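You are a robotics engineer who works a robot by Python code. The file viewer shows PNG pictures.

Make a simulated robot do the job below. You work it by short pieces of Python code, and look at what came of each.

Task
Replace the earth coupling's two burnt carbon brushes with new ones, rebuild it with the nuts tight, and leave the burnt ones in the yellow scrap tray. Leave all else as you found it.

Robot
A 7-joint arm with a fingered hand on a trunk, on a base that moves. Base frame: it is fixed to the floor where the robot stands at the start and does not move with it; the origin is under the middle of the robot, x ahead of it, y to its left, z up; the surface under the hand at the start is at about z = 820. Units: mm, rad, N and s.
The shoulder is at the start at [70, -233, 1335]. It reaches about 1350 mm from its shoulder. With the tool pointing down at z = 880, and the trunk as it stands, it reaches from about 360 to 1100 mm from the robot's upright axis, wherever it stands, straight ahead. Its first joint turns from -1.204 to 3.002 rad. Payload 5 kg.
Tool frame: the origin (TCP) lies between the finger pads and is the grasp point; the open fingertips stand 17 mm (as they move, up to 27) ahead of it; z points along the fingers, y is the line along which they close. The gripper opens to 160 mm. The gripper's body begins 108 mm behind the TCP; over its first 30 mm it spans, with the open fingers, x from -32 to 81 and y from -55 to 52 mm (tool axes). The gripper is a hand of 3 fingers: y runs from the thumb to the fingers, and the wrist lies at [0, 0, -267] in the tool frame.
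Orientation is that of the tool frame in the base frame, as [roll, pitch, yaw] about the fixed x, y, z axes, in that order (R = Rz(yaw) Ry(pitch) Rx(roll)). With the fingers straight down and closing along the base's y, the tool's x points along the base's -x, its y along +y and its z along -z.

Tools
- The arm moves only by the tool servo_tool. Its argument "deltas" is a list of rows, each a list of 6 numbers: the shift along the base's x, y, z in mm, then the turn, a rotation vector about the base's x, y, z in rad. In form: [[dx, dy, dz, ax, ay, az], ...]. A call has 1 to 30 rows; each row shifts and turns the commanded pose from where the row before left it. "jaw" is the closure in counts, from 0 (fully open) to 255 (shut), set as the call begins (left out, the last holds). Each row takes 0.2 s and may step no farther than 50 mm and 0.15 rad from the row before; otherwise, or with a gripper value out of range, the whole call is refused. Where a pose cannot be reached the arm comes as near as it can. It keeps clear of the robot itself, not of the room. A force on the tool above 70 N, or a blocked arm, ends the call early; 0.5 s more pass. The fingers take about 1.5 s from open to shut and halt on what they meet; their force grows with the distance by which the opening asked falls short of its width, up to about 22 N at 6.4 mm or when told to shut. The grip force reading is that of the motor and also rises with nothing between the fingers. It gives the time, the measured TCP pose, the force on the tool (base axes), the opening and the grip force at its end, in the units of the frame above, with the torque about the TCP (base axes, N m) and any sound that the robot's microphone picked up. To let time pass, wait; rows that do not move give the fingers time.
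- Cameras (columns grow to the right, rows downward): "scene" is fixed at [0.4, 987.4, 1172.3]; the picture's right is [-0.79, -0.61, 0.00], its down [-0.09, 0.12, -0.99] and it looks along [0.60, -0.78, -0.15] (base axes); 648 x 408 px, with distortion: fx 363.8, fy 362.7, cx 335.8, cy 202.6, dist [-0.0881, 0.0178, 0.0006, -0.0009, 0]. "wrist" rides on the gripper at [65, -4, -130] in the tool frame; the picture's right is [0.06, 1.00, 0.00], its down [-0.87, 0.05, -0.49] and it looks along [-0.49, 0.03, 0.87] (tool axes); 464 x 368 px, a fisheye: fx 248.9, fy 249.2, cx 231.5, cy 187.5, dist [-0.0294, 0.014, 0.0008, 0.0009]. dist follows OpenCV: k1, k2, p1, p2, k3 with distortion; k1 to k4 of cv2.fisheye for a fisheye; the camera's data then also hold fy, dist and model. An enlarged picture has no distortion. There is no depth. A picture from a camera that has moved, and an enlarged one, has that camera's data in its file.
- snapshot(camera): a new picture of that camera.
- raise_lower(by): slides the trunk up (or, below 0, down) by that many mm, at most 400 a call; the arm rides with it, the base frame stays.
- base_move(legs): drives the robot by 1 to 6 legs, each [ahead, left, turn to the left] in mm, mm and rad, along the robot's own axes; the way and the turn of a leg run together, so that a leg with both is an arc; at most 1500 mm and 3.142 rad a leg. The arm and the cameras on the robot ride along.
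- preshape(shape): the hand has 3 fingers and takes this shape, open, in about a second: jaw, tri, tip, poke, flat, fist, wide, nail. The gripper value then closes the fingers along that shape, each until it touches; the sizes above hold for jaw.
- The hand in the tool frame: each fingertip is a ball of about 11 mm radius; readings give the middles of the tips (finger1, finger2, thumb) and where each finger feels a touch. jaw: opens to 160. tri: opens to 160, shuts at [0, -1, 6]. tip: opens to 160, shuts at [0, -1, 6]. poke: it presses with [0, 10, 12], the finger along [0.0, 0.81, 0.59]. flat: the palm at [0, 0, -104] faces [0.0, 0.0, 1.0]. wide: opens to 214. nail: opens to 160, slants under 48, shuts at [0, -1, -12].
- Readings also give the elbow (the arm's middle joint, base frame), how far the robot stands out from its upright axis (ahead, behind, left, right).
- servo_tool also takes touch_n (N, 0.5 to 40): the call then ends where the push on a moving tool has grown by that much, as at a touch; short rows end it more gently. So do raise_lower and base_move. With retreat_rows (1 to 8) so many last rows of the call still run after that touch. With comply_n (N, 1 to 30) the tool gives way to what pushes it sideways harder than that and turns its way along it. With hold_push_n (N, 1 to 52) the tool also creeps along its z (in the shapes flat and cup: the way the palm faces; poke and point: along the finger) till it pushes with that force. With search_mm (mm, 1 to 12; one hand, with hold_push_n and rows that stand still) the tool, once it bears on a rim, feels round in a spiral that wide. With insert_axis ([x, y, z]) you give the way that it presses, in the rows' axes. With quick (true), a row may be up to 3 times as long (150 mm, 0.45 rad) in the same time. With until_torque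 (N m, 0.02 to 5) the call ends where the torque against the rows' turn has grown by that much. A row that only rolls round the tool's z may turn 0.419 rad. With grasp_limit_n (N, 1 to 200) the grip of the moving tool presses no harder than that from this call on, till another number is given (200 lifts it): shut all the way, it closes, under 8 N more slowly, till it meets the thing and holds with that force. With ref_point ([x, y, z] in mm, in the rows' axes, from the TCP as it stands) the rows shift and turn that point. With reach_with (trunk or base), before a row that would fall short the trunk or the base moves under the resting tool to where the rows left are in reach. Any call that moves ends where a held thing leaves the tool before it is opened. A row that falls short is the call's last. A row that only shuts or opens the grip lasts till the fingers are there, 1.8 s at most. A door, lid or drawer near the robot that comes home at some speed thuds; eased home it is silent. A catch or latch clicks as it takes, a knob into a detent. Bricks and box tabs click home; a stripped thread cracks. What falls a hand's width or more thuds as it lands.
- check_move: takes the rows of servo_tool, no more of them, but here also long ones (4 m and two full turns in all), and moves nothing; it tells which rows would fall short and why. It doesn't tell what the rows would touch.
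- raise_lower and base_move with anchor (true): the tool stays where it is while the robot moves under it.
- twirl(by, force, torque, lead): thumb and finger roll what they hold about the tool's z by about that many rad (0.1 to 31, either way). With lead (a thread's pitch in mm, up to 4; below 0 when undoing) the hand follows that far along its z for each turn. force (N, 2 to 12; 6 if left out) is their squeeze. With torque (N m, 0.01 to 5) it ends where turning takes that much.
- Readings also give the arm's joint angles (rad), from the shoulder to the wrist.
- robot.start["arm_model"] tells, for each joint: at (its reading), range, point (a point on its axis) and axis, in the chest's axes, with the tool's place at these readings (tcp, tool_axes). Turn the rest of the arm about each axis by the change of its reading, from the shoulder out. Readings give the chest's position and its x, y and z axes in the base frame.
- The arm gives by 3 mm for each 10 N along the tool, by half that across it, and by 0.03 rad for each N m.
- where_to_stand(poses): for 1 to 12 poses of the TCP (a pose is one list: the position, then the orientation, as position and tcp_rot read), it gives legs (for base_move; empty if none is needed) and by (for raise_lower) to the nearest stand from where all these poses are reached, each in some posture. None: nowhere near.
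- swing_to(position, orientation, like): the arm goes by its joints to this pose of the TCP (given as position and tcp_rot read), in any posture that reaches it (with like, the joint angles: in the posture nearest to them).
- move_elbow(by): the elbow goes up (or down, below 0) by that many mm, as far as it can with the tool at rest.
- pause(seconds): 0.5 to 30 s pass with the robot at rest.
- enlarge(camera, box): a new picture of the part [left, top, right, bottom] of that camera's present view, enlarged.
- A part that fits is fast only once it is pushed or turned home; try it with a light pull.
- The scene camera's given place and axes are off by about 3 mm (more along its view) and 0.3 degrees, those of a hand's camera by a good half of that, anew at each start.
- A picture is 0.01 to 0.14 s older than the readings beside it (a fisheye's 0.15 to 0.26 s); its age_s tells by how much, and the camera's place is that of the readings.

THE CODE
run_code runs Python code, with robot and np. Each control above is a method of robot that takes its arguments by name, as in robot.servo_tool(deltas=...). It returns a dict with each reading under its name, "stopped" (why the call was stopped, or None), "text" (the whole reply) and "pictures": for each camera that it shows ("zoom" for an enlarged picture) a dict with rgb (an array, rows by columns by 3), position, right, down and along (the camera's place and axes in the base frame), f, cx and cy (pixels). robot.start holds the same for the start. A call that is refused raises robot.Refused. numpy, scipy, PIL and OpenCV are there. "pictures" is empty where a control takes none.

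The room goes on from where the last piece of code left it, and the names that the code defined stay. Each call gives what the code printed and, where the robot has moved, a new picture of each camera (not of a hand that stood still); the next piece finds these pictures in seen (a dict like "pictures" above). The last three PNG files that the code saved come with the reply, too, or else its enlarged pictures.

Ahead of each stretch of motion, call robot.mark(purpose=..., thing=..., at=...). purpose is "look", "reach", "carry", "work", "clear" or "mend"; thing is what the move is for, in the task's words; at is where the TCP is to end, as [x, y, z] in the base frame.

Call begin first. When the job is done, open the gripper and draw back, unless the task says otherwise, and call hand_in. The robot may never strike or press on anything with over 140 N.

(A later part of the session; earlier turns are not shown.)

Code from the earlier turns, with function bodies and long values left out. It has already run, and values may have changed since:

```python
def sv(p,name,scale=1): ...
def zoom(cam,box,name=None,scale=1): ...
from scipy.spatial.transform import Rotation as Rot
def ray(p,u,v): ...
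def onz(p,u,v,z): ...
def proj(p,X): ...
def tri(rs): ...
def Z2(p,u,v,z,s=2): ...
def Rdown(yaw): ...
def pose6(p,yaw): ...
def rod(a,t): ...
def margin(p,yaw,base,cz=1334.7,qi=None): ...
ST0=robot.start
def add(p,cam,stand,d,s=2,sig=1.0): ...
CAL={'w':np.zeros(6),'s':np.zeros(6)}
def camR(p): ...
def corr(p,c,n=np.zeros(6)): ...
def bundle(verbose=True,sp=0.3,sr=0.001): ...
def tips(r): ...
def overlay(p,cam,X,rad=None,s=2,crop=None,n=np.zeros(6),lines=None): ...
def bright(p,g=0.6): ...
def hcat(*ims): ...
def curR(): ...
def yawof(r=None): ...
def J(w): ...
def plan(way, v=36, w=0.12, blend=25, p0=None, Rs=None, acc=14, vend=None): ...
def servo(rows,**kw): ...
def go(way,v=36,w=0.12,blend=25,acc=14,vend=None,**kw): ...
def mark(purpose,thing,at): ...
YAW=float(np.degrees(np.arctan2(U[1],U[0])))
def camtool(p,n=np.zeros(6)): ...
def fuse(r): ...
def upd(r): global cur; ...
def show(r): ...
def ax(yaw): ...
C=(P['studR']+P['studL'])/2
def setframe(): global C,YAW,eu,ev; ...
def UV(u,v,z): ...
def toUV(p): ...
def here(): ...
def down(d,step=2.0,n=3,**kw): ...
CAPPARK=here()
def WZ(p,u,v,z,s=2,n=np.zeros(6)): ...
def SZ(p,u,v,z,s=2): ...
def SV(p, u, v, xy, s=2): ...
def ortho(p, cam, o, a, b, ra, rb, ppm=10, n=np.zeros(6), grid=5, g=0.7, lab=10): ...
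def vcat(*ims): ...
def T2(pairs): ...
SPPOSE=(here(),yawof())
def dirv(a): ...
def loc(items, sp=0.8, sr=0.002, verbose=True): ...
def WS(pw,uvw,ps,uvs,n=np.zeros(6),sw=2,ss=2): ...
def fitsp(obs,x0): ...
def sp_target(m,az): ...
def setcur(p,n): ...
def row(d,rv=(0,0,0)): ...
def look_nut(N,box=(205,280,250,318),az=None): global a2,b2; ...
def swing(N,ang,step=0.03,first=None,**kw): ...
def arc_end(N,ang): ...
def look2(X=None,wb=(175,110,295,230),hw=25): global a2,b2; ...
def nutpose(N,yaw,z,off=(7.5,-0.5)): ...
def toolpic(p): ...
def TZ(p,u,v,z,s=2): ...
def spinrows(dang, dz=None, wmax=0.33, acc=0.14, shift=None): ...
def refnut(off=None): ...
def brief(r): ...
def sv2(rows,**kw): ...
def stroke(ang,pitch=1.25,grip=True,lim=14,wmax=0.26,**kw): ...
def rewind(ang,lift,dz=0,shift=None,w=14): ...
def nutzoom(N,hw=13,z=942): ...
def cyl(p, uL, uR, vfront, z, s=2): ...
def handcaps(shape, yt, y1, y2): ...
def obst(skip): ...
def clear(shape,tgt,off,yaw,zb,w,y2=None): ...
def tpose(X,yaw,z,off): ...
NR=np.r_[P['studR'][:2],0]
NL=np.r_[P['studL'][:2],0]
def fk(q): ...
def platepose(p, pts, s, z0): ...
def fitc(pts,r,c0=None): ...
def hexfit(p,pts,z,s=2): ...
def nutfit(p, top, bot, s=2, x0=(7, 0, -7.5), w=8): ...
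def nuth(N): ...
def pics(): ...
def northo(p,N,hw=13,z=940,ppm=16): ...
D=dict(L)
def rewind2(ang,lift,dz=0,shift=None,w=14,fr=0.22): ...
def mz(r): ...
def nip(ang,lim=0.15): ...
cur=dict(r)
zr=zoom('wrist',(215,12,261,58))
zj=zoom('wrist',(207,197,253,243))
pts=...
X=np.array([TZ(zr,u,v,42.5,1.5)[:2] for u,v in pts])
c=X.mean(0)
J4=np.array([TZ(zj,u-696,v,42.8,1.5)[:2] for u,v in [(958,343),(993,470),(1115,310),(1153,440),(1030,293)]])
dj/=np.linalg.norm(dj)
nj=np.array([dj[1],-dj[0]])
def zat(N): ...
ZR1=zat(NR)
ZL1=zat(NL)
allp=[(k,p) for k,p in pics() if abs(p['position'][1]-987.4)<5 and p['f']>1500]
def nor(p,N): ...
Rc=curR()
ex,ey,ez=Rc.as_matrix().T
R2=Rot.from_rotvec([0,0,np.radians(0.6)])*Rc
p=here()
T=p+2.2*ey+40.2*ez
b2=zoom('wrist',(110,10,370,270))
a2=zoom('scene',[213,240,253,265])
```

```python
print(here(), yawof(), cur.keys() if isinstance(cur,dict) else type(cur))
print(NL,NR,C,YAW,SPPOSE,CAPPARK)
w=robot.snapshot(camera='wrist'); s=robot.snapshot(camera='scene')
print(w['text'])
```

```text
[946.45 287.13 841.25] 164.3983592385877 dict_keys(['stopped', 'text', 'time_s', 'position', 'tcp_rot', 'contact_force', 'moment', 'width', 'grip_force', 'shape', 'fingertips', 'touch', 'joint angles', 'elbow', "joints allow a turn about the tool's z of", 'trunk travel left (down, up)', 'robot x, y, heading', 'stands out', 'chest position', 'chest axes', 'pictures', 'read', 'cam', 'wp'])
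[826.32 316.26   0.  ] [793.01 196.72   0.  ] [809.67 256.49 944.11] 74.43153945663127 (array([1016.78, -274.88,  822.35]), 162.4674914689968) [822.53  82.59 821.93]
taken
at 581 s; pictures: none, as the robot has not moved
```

```python
r=sv2([[0,0,0,0,0,0]]*3,jaw=255,grasp_limit_n=200)
print(r['text'])
look2(wb=(0,0,464,368),hw=45)
```

```text
t 582.1 [946.5 287.1 841.1] yaw 164.4 F [0.3, -1.1, 0.9] M [-0.05, -0.01, -0.02] g 21.7 stop None | fingertips: [[14.8, 15.9, 6.2], [-15.0, 15.7, 5.6], [-0.2, -14.3, 3.2]] | touch: [[16.0, 9.0, 7.3], [-15.1, 8.7, 6.3], [0.2, -5.3, 4.9]]
time_s: 582.1
position: [947.3, 285.4, 840.9]
tcp_rot: [-3.137, 0.128, -0.273]
contact_force: [0.3, -1.1, 0.9]
mean force: [-0.19, -0.44, 1.73]
moment: [-0.05, -0.01, -0.02]
width: 8.8
grip_force: 21.7
shape: jaw
fingertips: [[14.8, 15.9, 6.2], [-15.0, 15.7, 5.6], [-0.2, -14.3, 3.2]]
touch: [[16.0, 9.0, 7.3], [-15.1, 8.7, 6.3], [0.2, -5.3, 4.9]]
joint angles: [1.604, 0.295, -2.197, 1.433, -0.977, 0.232, -1.71]
elbow: [767.9, -6.3, 1442.3]
joints allow a turn about the tool's z of: [4.887, -1.396]
trunk travel left (down, up): [-834.0, 106.0]
robot x, y, heading: [150.9, 361.3, -0.005]
stands out: [904.0, 280.0, 280.0, 470.0]
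chest position: [158.6, 356.4, 1445.2]
chest axes: [[1.0, -0.0027, -0.0054], [0.0027, 1.0, 0.0027], [0.0054, -0.0027, 1.0]]
at 582 s; pictures: scene, wrist, b.png, a.png
```

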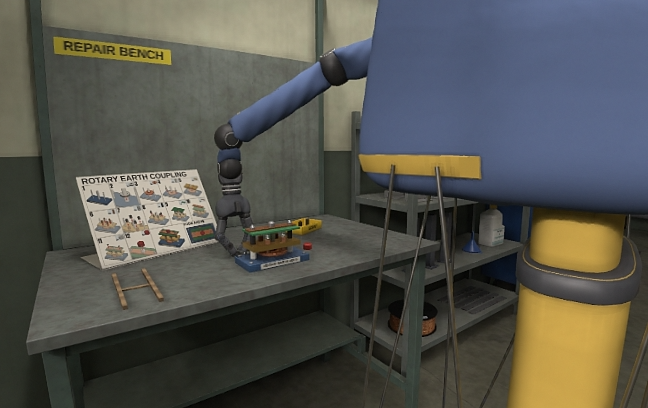

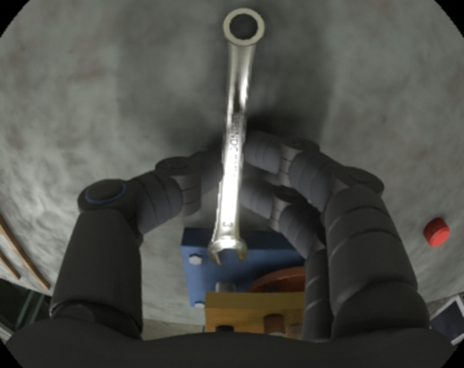

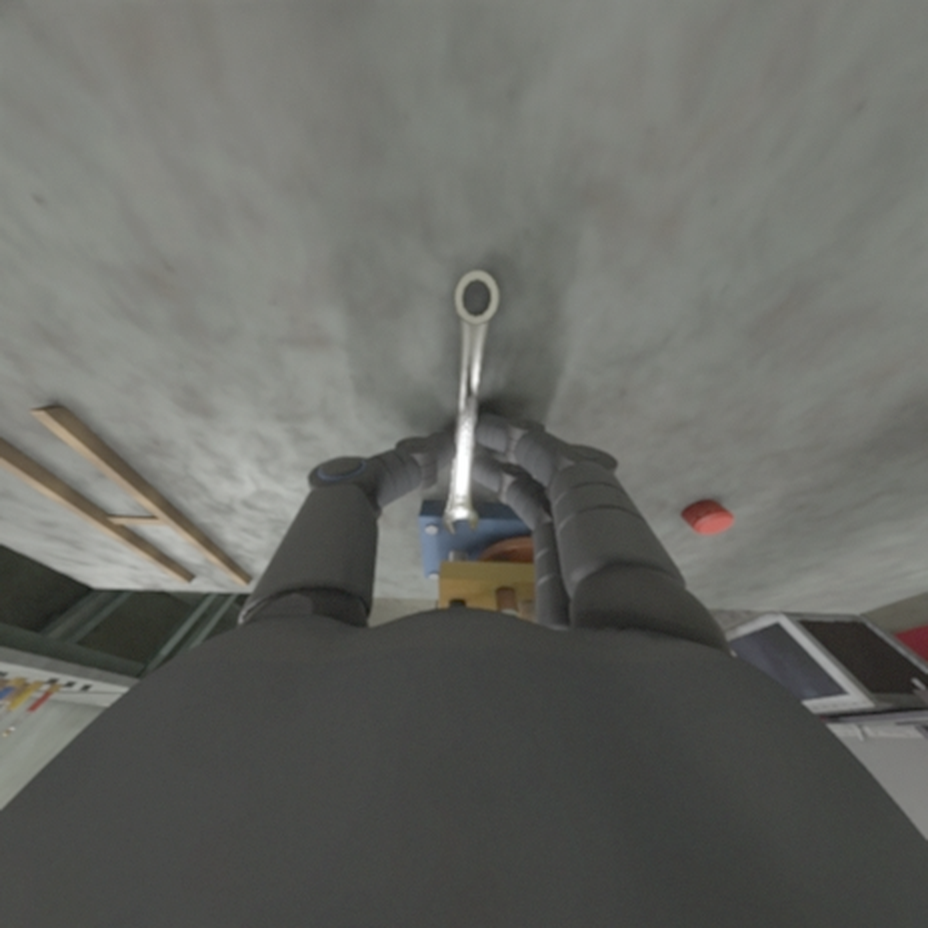

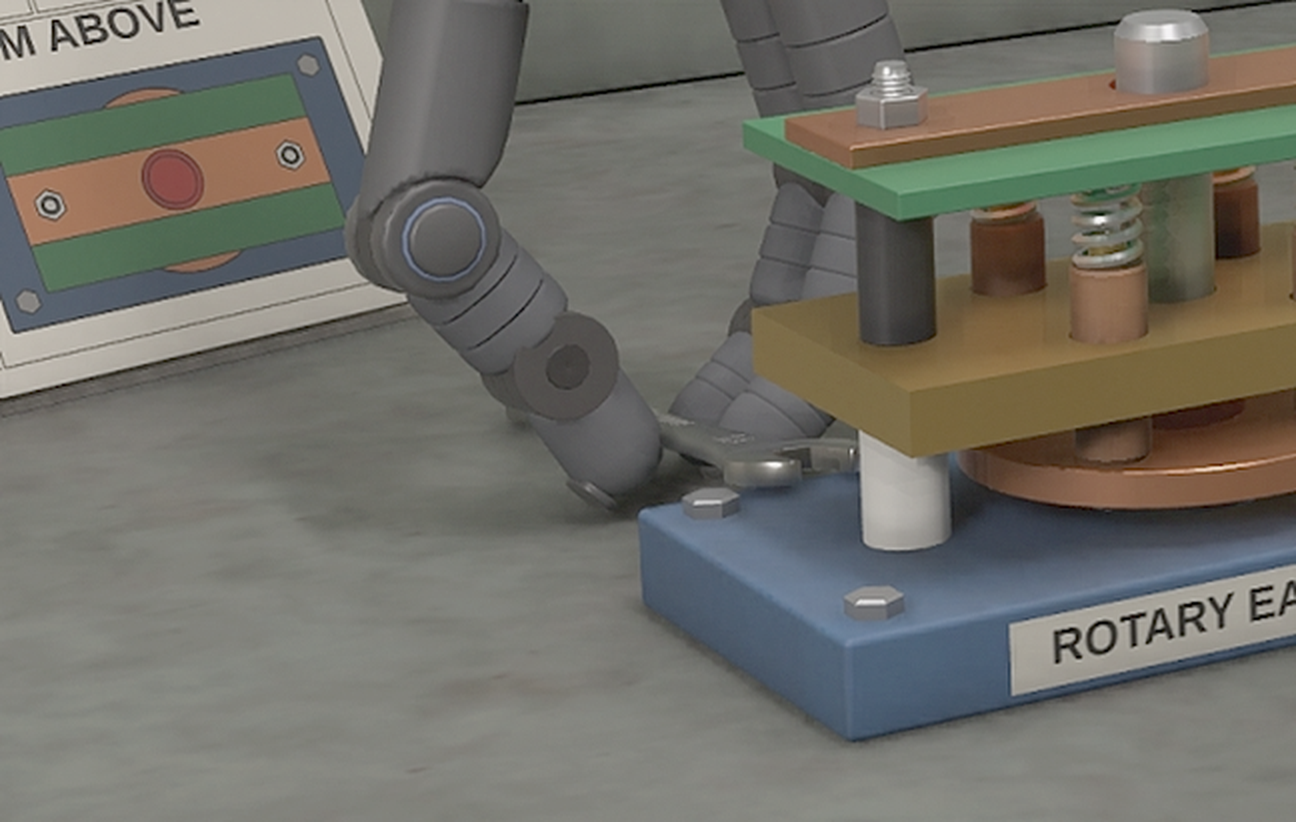

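```python
pA=zoom('wrist',[195,205,265,275]);pB=zoom('wrist',[208,0,278,62])
sv(bright(pA),'b.png',2);sv(bright(pB),'c.png',2)
u,v=proj(corr(ST0['pictures']['scene'],CAL['s']),here()+curR().apply([-68.5,3,5]))[0]
pS=zoom('scene',[u-16,v-10,u+16,v+10]);sv(bright(pS),'a.png',2)
print(pA['rgb'].shape,pB['rgb'].shape,pS['rgb'].shape)
```

```text
(464, 464, 3) (464, 464, 3) (411, 648, 3)
at 582 s; pictures: b.png, c.png, a.png
```

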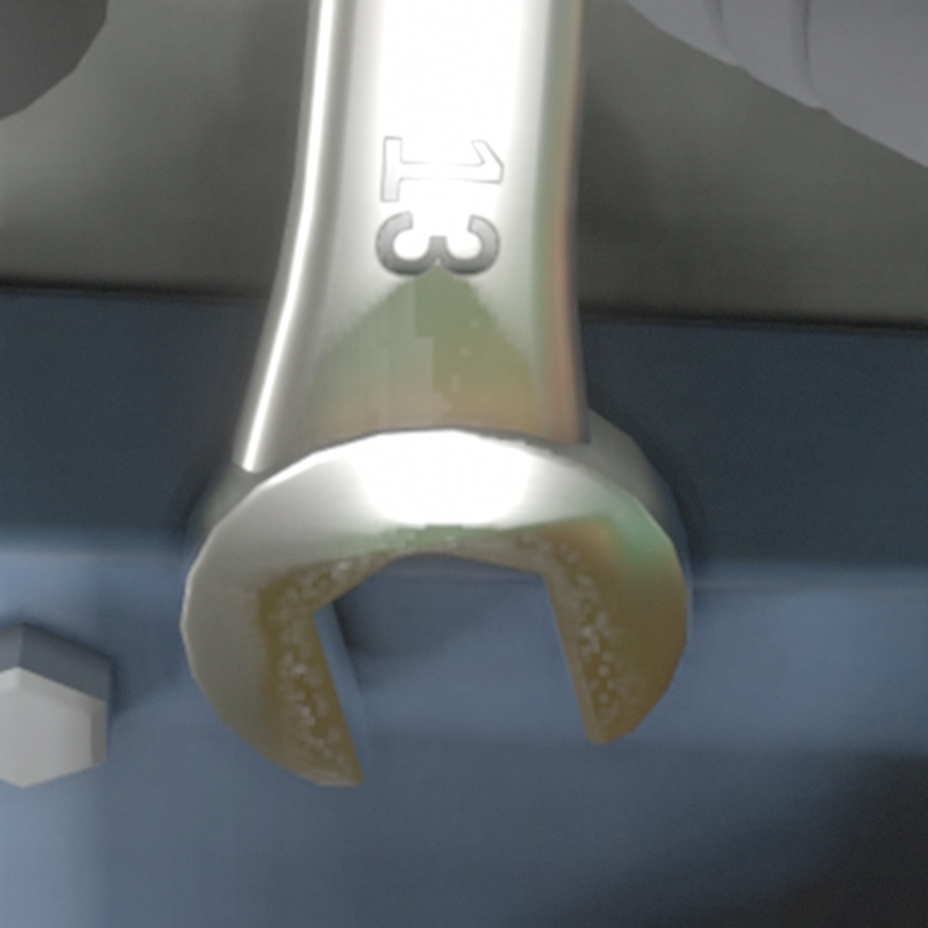

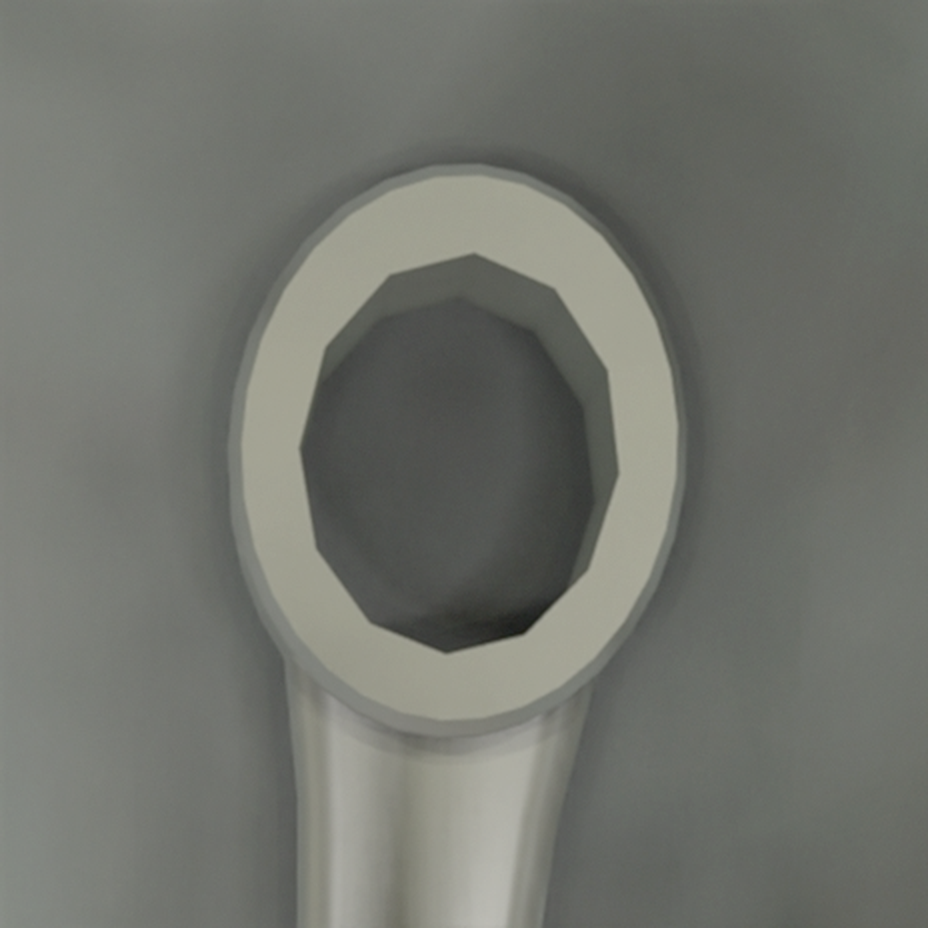

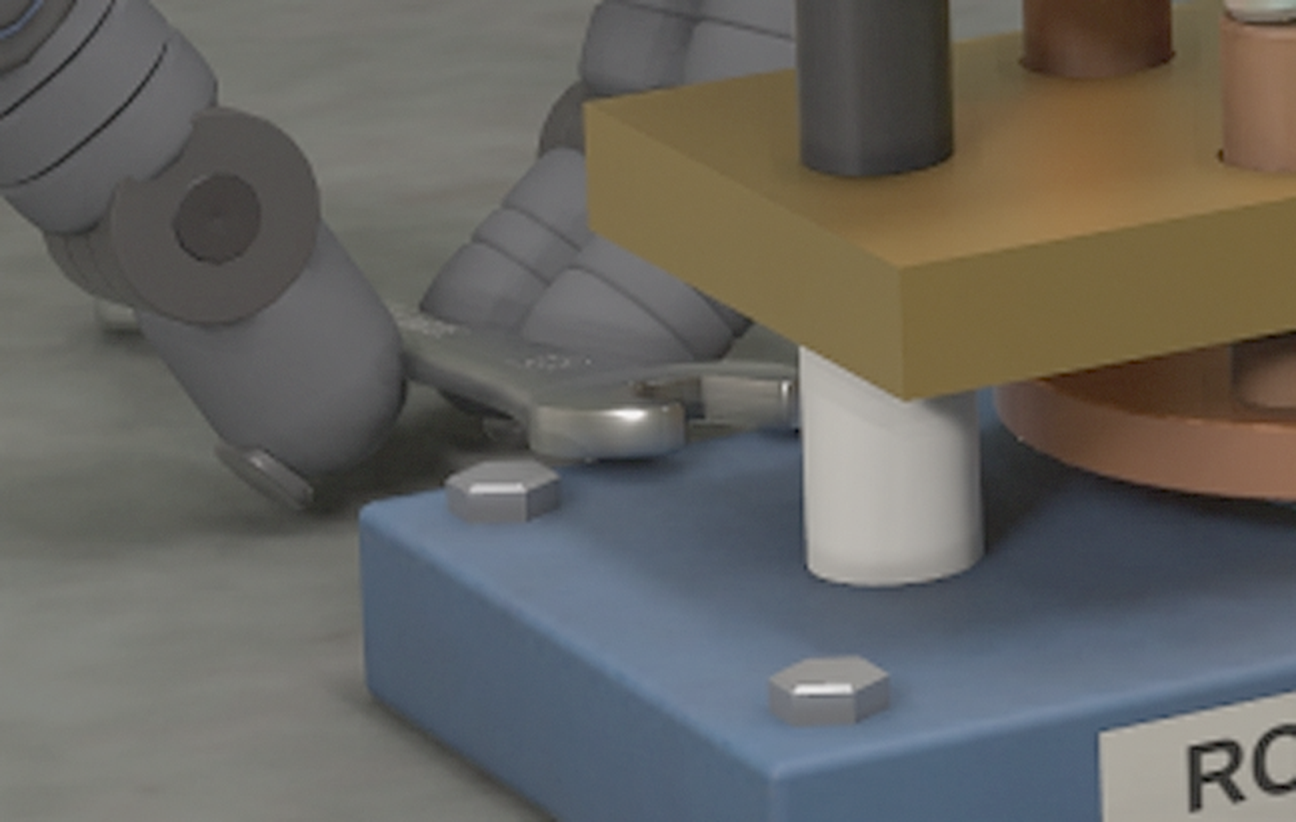

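```python
print([np.round(TZ(pA,*q,3.0),1) for q in [(313,612),(362,782),(543,573),(596,742),(430,553)]], np.round(TZ(pB,461,455,3.0),1))
JO=np.array([-68.5,2.0])
yL=230.4
dirL=np.array([np.cos(np.radians(yL+16.1)),np.sin(np.radians(yL+16.1)),0])
pre=tpose(NL-dirL*27,yL,946.5,JO)
print(pre)
h=here()
w1=h+ev*10+[0,0,22];w2=h+ev*22+eu*15+[0,0,110]
mid=tpose(UV(92,40,0),200,965,JO)
print(w1,w2,mid)
way=[(w1,curR()),(w2,Rdown(168)),(mid,200),(pre,yL)]
rows=plan(way,v=26,w=0.11,blend=25,acc=7,vend=7)
print(len(rows));print(robot.check_move(deltas=rows)['text'])
```

```text
[array([-68.3,  -4.5,   3. ]), array([-82.3,  -1. ,   3. ]), array([-64.4,   8.8,   3. ]), array([-78.,  13.,   3.]), array([-63.3,   2.2,   3. ])] [84.1  2.9  3. ]
[879.21 395.08 946.5 ]
[956.1  284.41 863.12] [971.69 295.64 951.12] [936.57 359.69 965.  ]
17
every row is in reach
fingertips at the last pose, as now bent (base frame): [[901.0, 396.0, 940.0], [882.0, 373.0, 940.0], [868.0, 404.0, 943.0]]
at 582 s; pictures: scene, wrist
```

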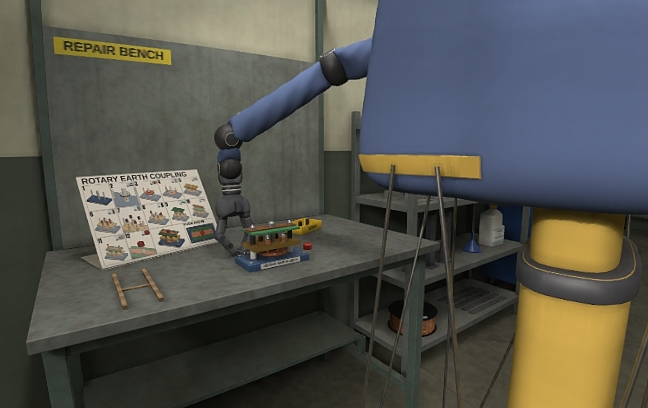

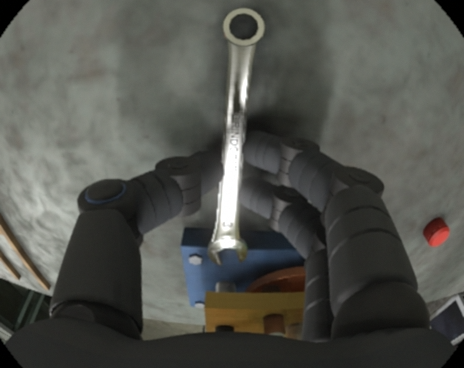

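```python
mark('carry','spanner',pre)
w1=h+ev*15+[0,0,13];w2=h+ev*26+eu*15+[0,0,112]
way=[(w1,curR()),(w2,Rdown(168)),(mid,200),(pre,yL)]
r=go(way,v=26,w=0.11,blend=25,acc=6,vend=6)
def spl(N,z=938):
    global pA,pS
    pA=zoom('wrist',[195,205,275,285]);sv(bright(pA),'b.png',2)
    u,v=proj(corr(ST0['pictures']['scene'],CAL['s']),N+[0,0,z])[0]
    pS=zoom('scene',[u-16,v-10,u+16,v+10]);sv(bright(pS),'a.png',2)
spl(NL-dirL*18)
```

```text
t 586.0 pos [878.71, 394.07, 946.69] (read [879.6, 393.7, 946.6] cam [878.3 394.2 946.7] ) yaw -129.8 rot [-3.1408, -0.0007] F [0.6, 0.6, -0.5] M [-0.01, -0.02, 0.02] w 8.8 g 21.9 stop None
   fingertips: [[14.8, 15.9, 6.2], [-15.0, 15.7, 5.6], [-0.2, -14.3, 3.2]] | touch: [[14.9, 7.5, 6.4], [-14.8, 8.6, 5.4], [0.4, -5.6, 5.0]] | joint angles: [1.847, 0.154, -2.26, 1.735, -0.897, 0.166, -2.477] | joints allow a turn about the tool's z of: [5.585, -0.524]
at 586 s; pictures: scene, wrist, b.png, a.png
```

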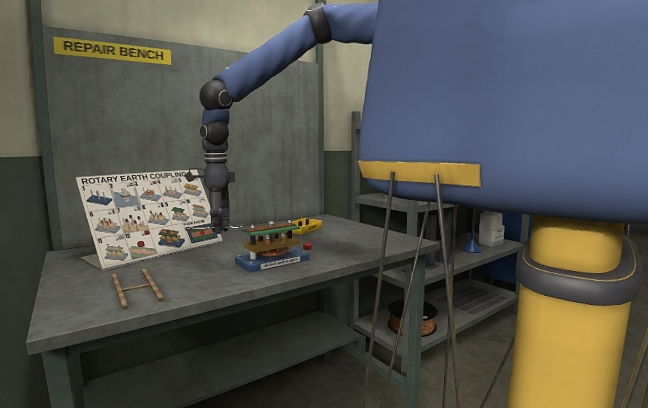

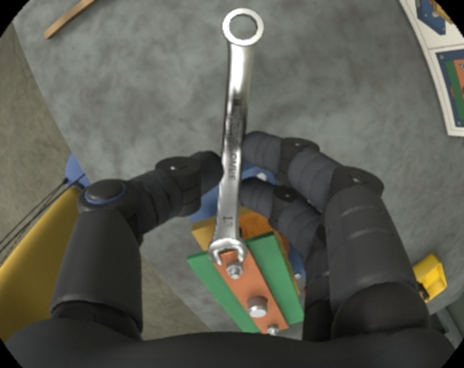

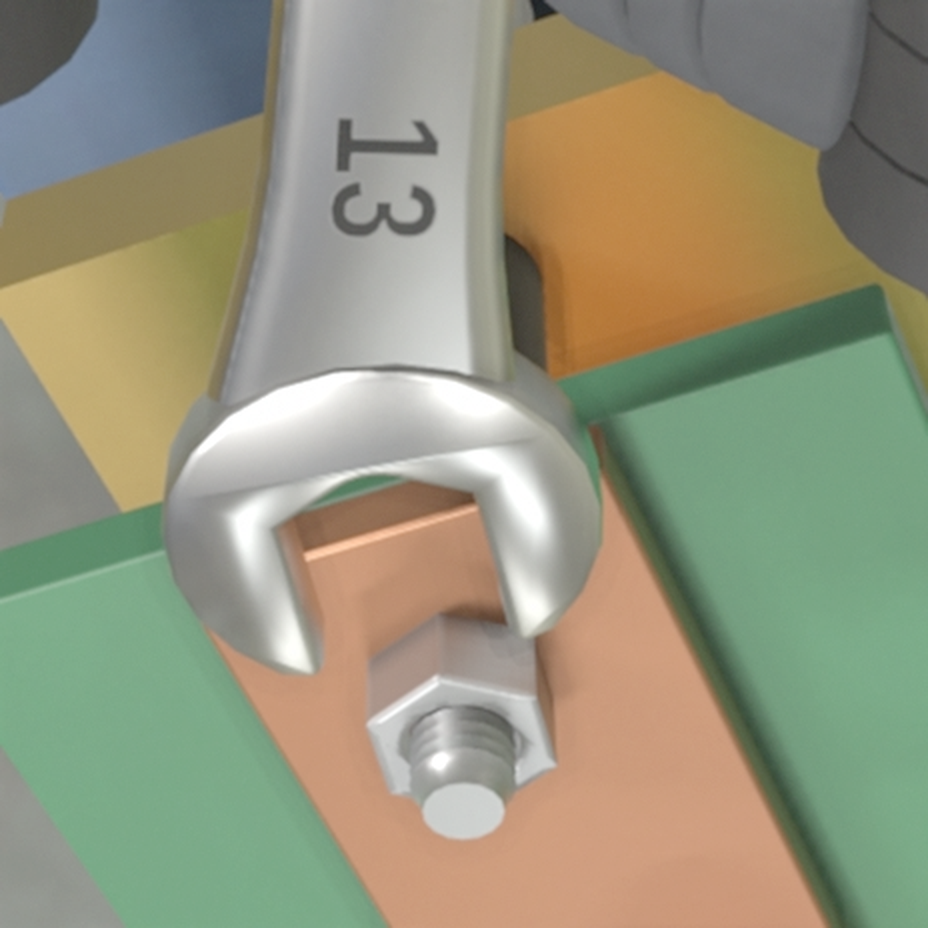

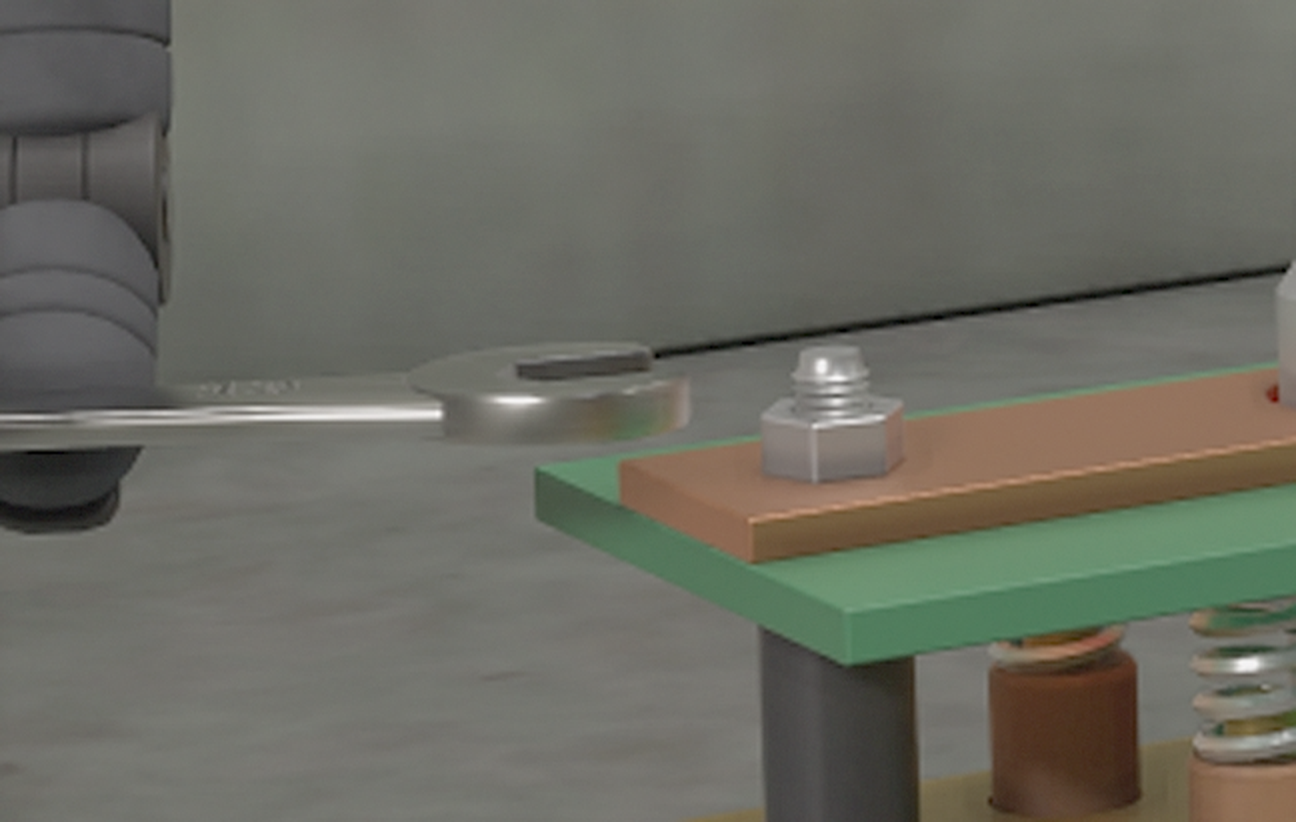

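```python
pts={'Ltip':((315,672),(688,378)),'Rtip':((526,636),(652,354)),'Rroot':((476,492),(516,364)),'stud':((463,810),(832,350)),'n0':((438,677),(762,412)),'n1':((368,724),(814,427)),'n2':((391,793),(885,422))}
for k,(a,b) in pts.items():
    X=WS(pA,a,pS,b);print(k,X)
t,Rc=camtool(corr(pA,CAL['w']));print(t,camtool(pA)[0])
```

```text
Ltip (array([826.4 , 333.96, 944.96]), [0.9, 0.9])
Rtip (array([840.13, 327.65, 944.53]), [0.87, 0.87])
Rroot (array([845.38, 340.93, 944.96]), [0.78, 0.78])
stud (array([826.12, 315.75, 944.66]), [0.67, 0.67])
n0 (array([829.02, 322.77, 938.87]), [0.66, 0.66])
n1 (array([821.74, 321.75, 938.33]), [0.94, 0.94])
n2 (array([818.71, 314.83, 938.21]), [1.11, 1.11])
[879.48 393.12 948.71] [878.32 394.23 946.73]
at 586 s; pictures: none, as the robot has not moved
```

```python
Lr,Lt,Rr_,Rt=[WZ(pA,*q,944.9) for q in [(276,527),(315,672),(476,492),(526,636)]]
print(Lr,Lt,Rr_,Rt)
az=lambda d:np.degrees(np.arctan2(d[1],d[0]))%360
print(az(Lt-Lr),az(Rt-Rr_))
dj=(Lt-Lr)+(Rt-Rr_);dj/=np.linalg.norm(dj);nj=np.array([-dj[1],dj[0],0])
print('gap',(Rr_-Lr)@nj,(Rt-Lt)@nj)
ncs=[WZ(pA,*q,938.8) for q in [(438,677),(368,724),(391,793),(556,765),(533,693)]]
stud=WZ(pA,463,810,944.66);print(stud)
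for c in ncs: print(np.round(c,2),round(az(c-stud),1),round(np.linalg.norm((c-stud)[:2]),2))
Jm=(Lr+Rr_)/2;thr=WZ(pA,375,474,944.9)
print('lateral',(stud-Jm)@nj,'along',(stud-Jm)@dj,'throat',(thr-Jm)@dj,'tip',((Lt+Rt)/2-Jm)@dj)
print('flat L',az(ncs[2]-ncs[1]),'flat R',az(ncs[3]-ncs[4]))
```

```text
[831.95 345.41 944.9 ] [825.65 332.81 944.9 ] [844.81 339.94 944.9 ] [839.72 326.88 944.9 ]
243.42947030428644 248.72872783173312
gap 13.966698281402493 15.266039171841284
[825.59 314.86 944.66]
[828.47 321.87 938.8 ] 67.7 7.58
[821.32 320.97 938.8 ] 124.9 7.46
[818.23 313.93 938.8 ] 187.2 7.42
[830.14 309.01 938.8 ] 307.9 7.41
[833.17 316.34 938.8 ] 11.1 7.73
lateral -0.41161805753483904 along 30.61507304621523 throat -3.153112323902664 tip 14.038587239559446
flat L 246.3185192626336 flat R 247.54522387636732
at 586 s; pictures: none, as the robot has not moved
```

```python
JC=Jm+dj*5.3   # where the nut's axis should lie in the jaw
tcw,Rcw=camtool(corr(pA,CAL['w']))
# jaw centre in tool axes, relative to true TCP
jt=toolpic(pA);zt=2.3
q=[TZ(pA,*a,zt) for a in [(276,527),(315,672),(476,492),(526,636)]]
dt=(q[1]-q[0])+(q[3]-q[2]);dt/=np.linalg.norm(dt);JT=(q[0]+q[2])/2+dt*5.3;print(JT,az(dt),np.round(q,1))
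OFF=JT[:2].copy()
dn=np.array([np.cos(np.radians(247.2)),np.sin(np.radians(247.2)),0])
tgt=stud-dn*15.5;d=tgt-JC;d[2]=-5.2;print(d)
mark('work','left nut',here()+stud*[1,1,0]-JC*[1,1,0]+[0,0,-5.2])
fr=[0.2,0.3,0.3,0.2];fz=[0.35,0.35,0.2,0.1]
r=sv2([row([d[0]*a,d[1]*a,d[2]*b],(0,0,np.radians(1.1)*a)) for a,b in zip(fr,fz)],ref_point=refnut(),touch_n=2.5)
spl(NL-dirL*10)
```

```text
[-70.81   3.7    2.3 ] 164.20950630456812 [[-67.7  -4.5   2.3]
 [-81.5  -1.2   2.3]
 [-63.7   9.    2.3]
 [-77.1  13.4   2.3]]
[-4.64 -8.68 -5.2 ]
t 587.2 [873.8 386.6 942. ] yaw -128.7 F [0.1, -0.1, -0.6] M [0.02, 0.01, 0.02] g 22.2 stop None | fingertips: [[14.8, 15.9, 6.2], [-15.0, 15.7, 5.6], [-0.3, -13.8, 5.1]] | touch: [[15.6, 7.8, 7.0], [-15.0, 7.5, 4.5], [0.0, -5.6, 5.1]]
at 587 s; pictures: scene, wrist, b.png, a.png
```

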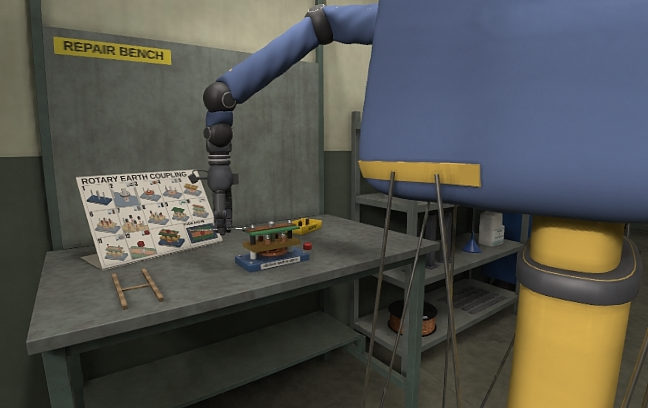

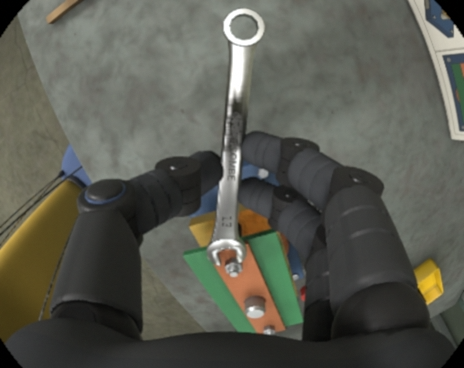

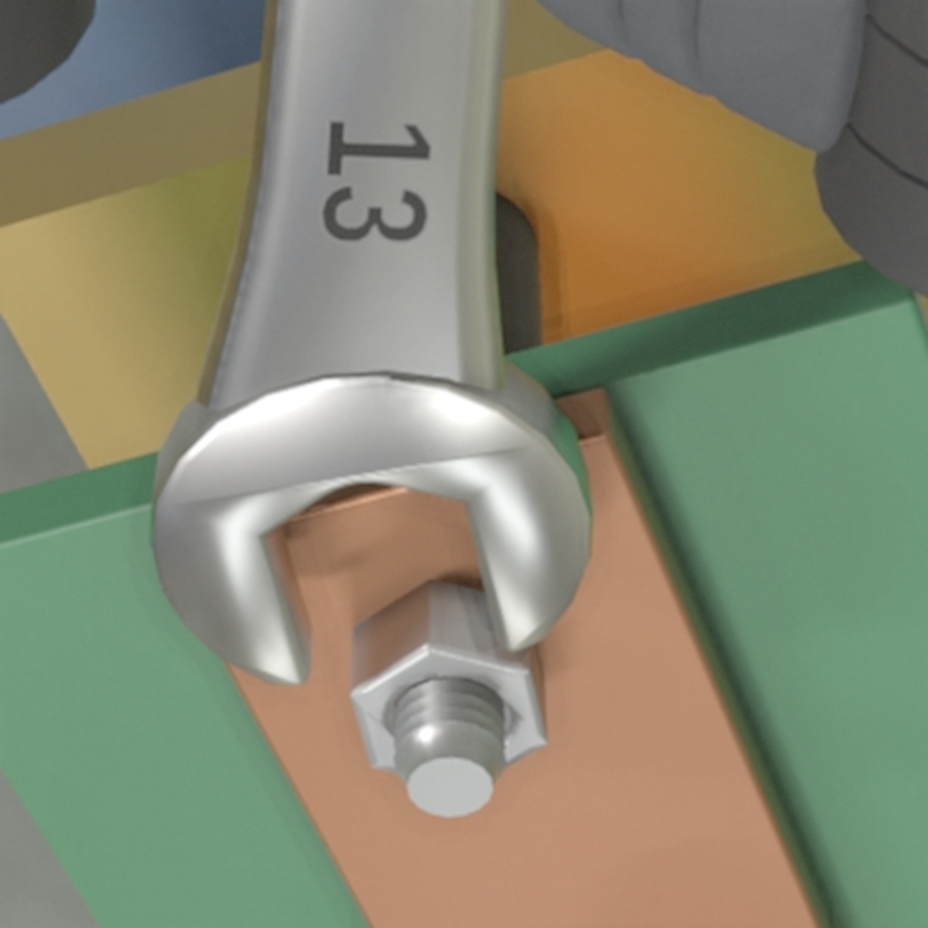

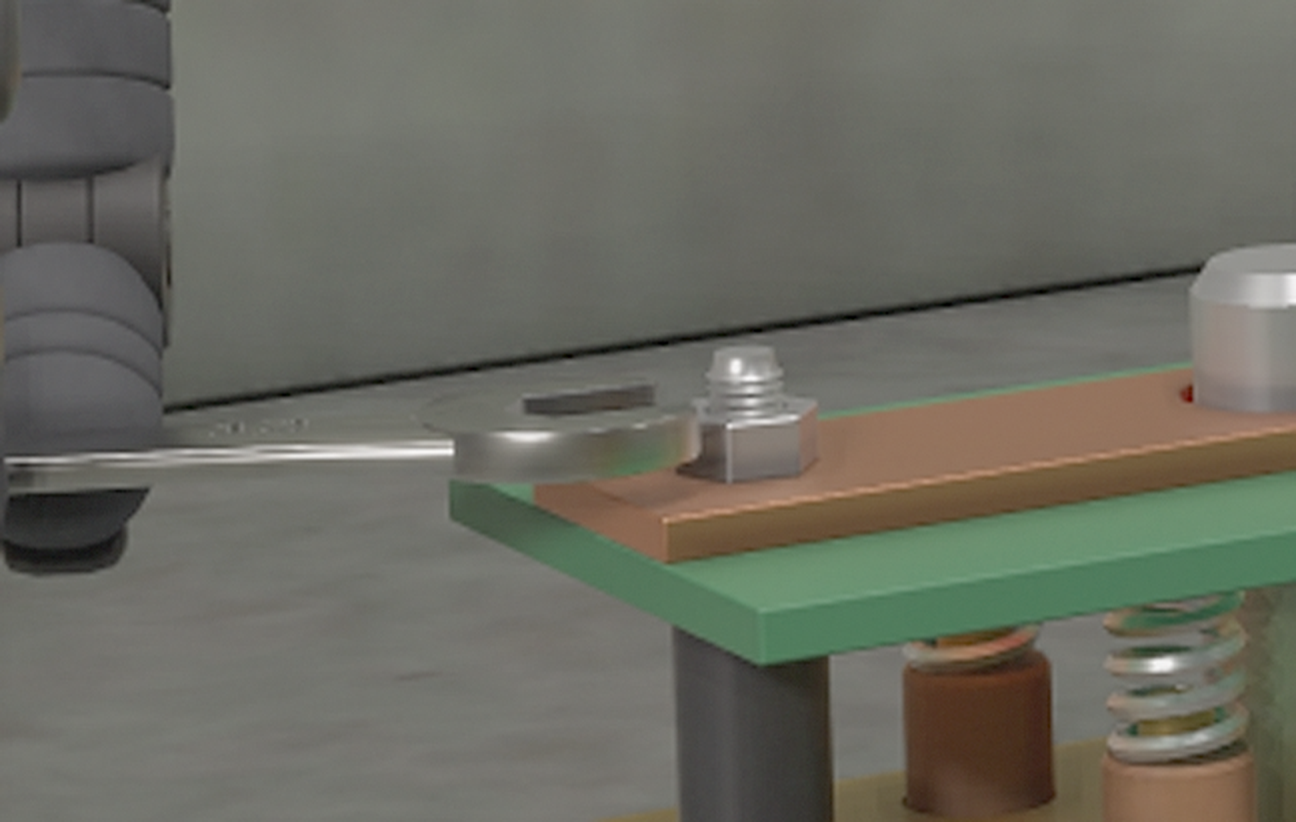

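```python
pts={'Ltip':((303,682),(698,418)),'Rtip':((512,650),(653,388)),'Rroot':((466,501),(525,398)),'stud':((450,786),(745,350)),'n1':((352,694),(730,427)),'n2':((373,767),(800,422))}
for k,(a,b) in pts.items():
    X=WS(pA,a,pS,b);print(k,X)
def jawgeo(prs,zj,ncs_,st,zs):
    global dj,nj,JC,stud
    Lr,Lt,Rr_,Rt=[WZ(pA,*q,zj) for q in prs]
    dj=(Lt-Lr)+(Rt-Rr_);dj/=np.linalg.norm(dj);nj=np.array([-dj[1],dj[0],0])
    stud=WZ(pA,*st,zs);nc=[WZ(pA,*q,zs-5.85) for q in ncs_]
    Jm=(Lr+Rr_)/2;JC=Jm+dj*5.3
    print('jaw az',round(az(dj),1),'gaps',round((Rr_-Lr)@nj,2),round((Rt-Lt)@nj,2),'lat',round((stud-JC)@nj,2),'along',round((stud-JC)@dj,2))
    print('corners',[(round(az(c-stud)%60,1),round(np.linalg.norm((c-stud)[:2]),2),round((c-JC)@nj,2)) for c in nc])
```

```text
Ltip (array([821.55, 325.5 , 940.17]), [1.19, 1.19])
Rtip (array([835.57, 319.92, 940.47]), [1.21, 1.21])
Rroot (array([840.67, 332.75, 940.56]), [0.75, 0.75])
stud (array([826.84, 315.01, 944.71]), [1.02, 1.02])
n1 (array([822.35, 320.81, 938.25]), [1.15, 1.15])
n2 (array([819.28, 314.03, 938.18]), [1.35, 1.35])
at 587 s; pictures: none, as the robot has not moved
```

```python
jawgeo([(263,537),(303,682),(466,501),(512,650)],940.45,[(429,646),(352,694),(373,767),(546,742),(530,668)],(450,786),944.7)
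print(dj,nj)
```

```text
jaw az 246.3 gaps 14.22 15.09 lat 1.52 along 16.69
corners [(np.float64(5.9), np.float64(7.66), np.float64(1.57)), (np.float64(3.8), np.float64(7.52), np.float64(-4.82)), (np.float64(5.8), np.float64(7.41), np.float64(-4.93)), (np.float64(7.3), np.float64(7.36), np.float64(7.96)), (np.float64(7.8), np.float64(7.83), np.float64(8.19))]
[-0.4  -0.92  0.  ] [ 0.92 -0.4   0.  ]
at 587 s; pictures: none, as the robot has not moved
```

```python
rows=[row(nj*1.0+dj*1.0+[0,0,-0.4]),row(nj*0.5+dj*2.0+[0,0,-0.3])]+[row(dj*2.7)]*5
r=sv2(rows,touch_n=2.5)
spl(NL-dirL*3)
```

```text
t 589.1 [868.3 370.5 940.5] yaw -128.7 F [0.6, -0.3, -1.2] M [-0.02, -0.01, -0.02] g 21.8 stop None | fingertips: [[14.8, 15.9, 6.2], [-15.0, 15.7, 5.6], [-0.3, -13.8, 5.1]] | touch: [[14.8, 7.4, 6.3], [-14.4, 7.7, 5.8], [0.6, -6.3, 5.6]]
at 589 s; pictures: scene, wrist, b.png, a.png
```

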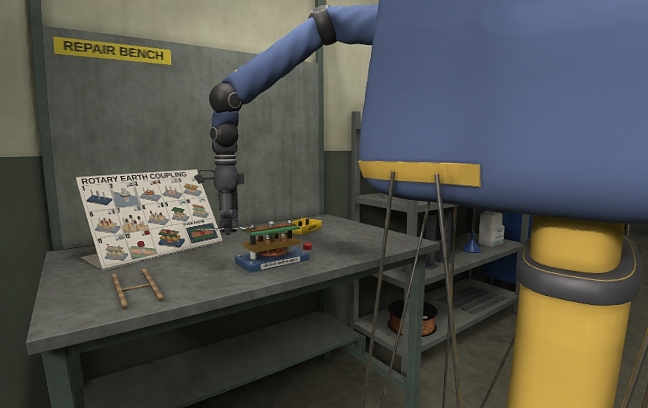

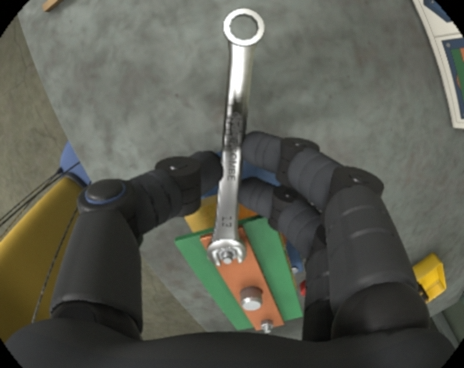

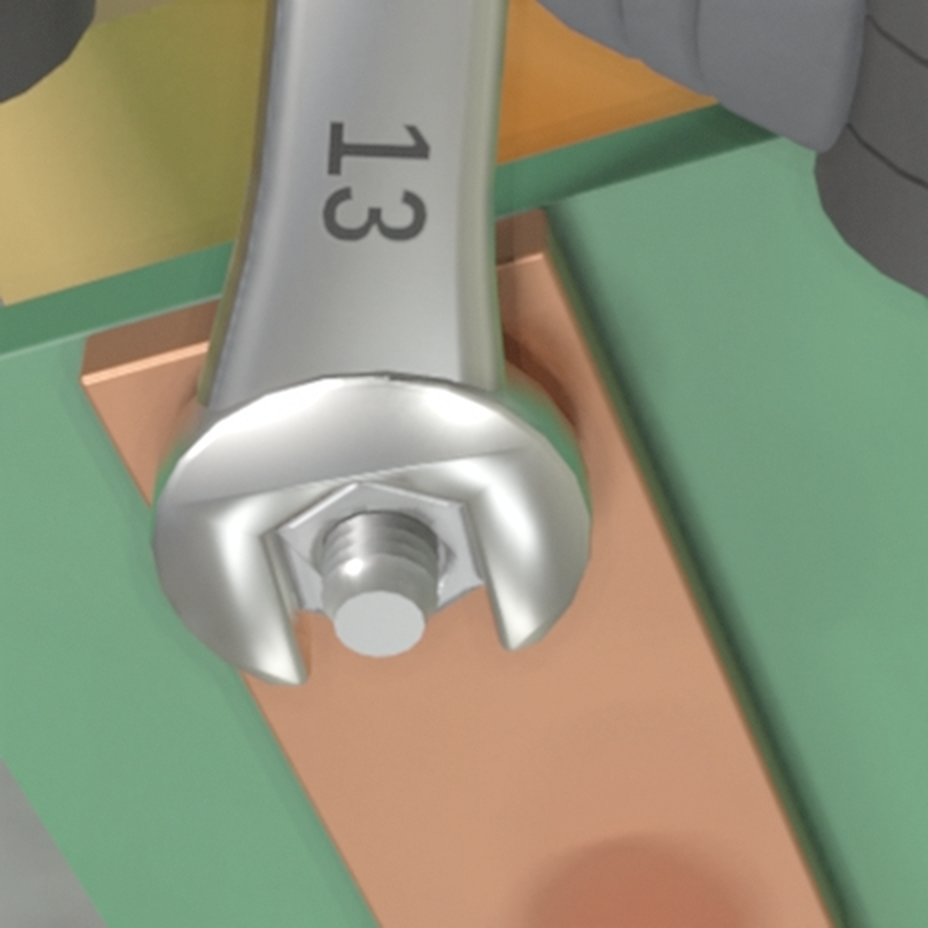

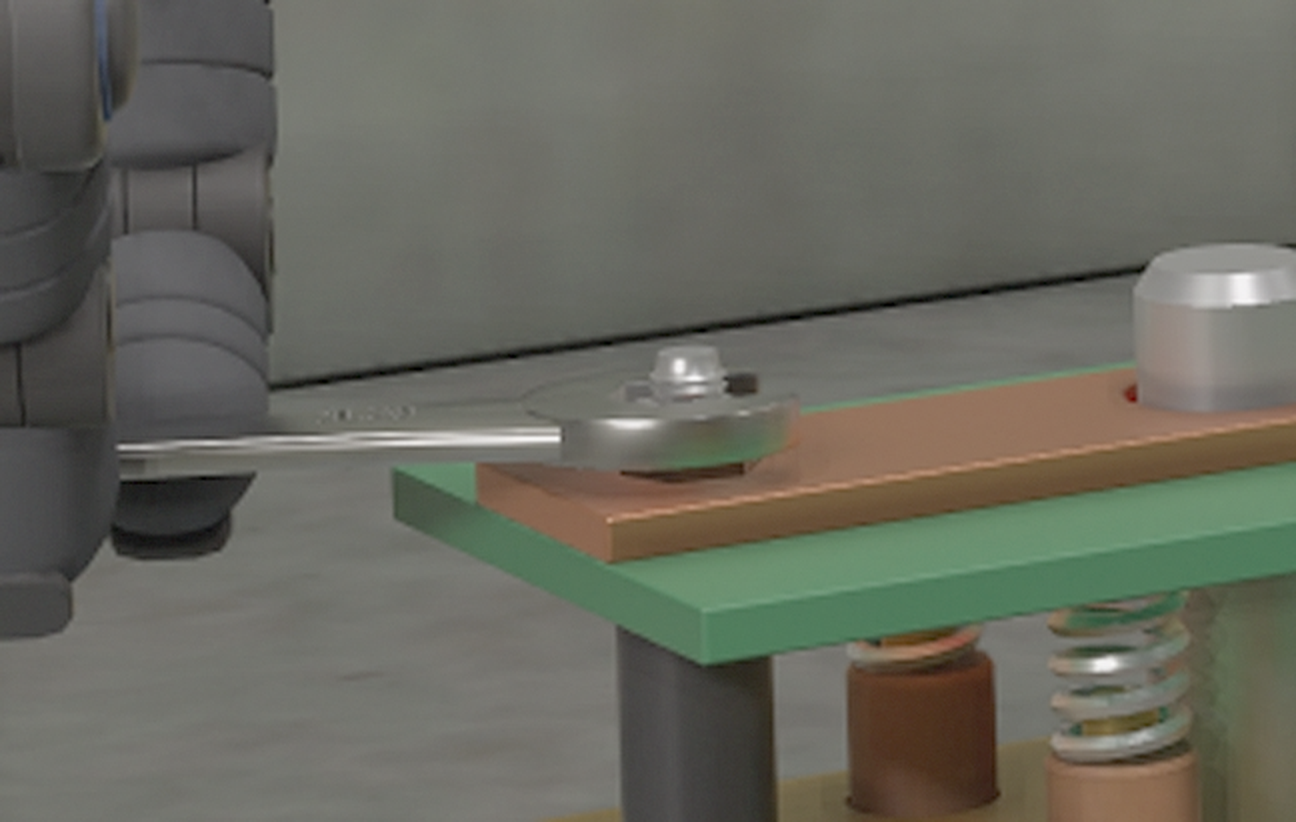

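```python
st_t=TZ(pA,379,623,here()[2]-944.1+0.2);print(st_t)
OFF=st_t[:2].copy()
def mean_force(r):
    return np.array(r.get('mean force',r['contact_force']))
def nip(deg,n,tn=4.0):
    r=sv2([row([0,0,0],(0,0,-np.radians(deg)/n))]*n+[[0]*6]*3,ref_point=refnut(),touch_n=tn)
    F=mean_force(r);print('F',F,'Ftool',np.round(curR().inv().apply(F),2),'M',r['moment'],'Mnut',mz(r), r['text'].split('\n')[0])
    return r
mark('work','left nut',tpose(NL,220,940.5,OFF))
r=nip(11,7)
spl(NL-dirL*3)
```

```text
[-70.42   2.82  -3.39]
t 591.2 [877.3 362.9 940.7] yaw -138.3 F [1.4, 2.2, -2.0] M [0.0, -0.08, -0.01] g 22.0 stop stopped in row 8: the force on the tool changed by as much as was asked; the commanded pose now lies on the row's line, as far along as the tool got | fingertips: [[14.9, 15.9, 6.4], [-15.2, 15.5, 6.0], [-0.7, -14.9, 4.6]] | touch: [[15.1, 7.9, 5.0], [-14.6, 7.2, 4.9], [0.1, -6.1, 4.9]]
F [ 1.4  2.2 -2. ] Ftool [ 2.5  -0.7   2.01] M [0.0, -0.08, -0.01] Mnut 0.033 time_s: 591.2
at 591 s; pictures: scene, wrist, b.png, a.png
```

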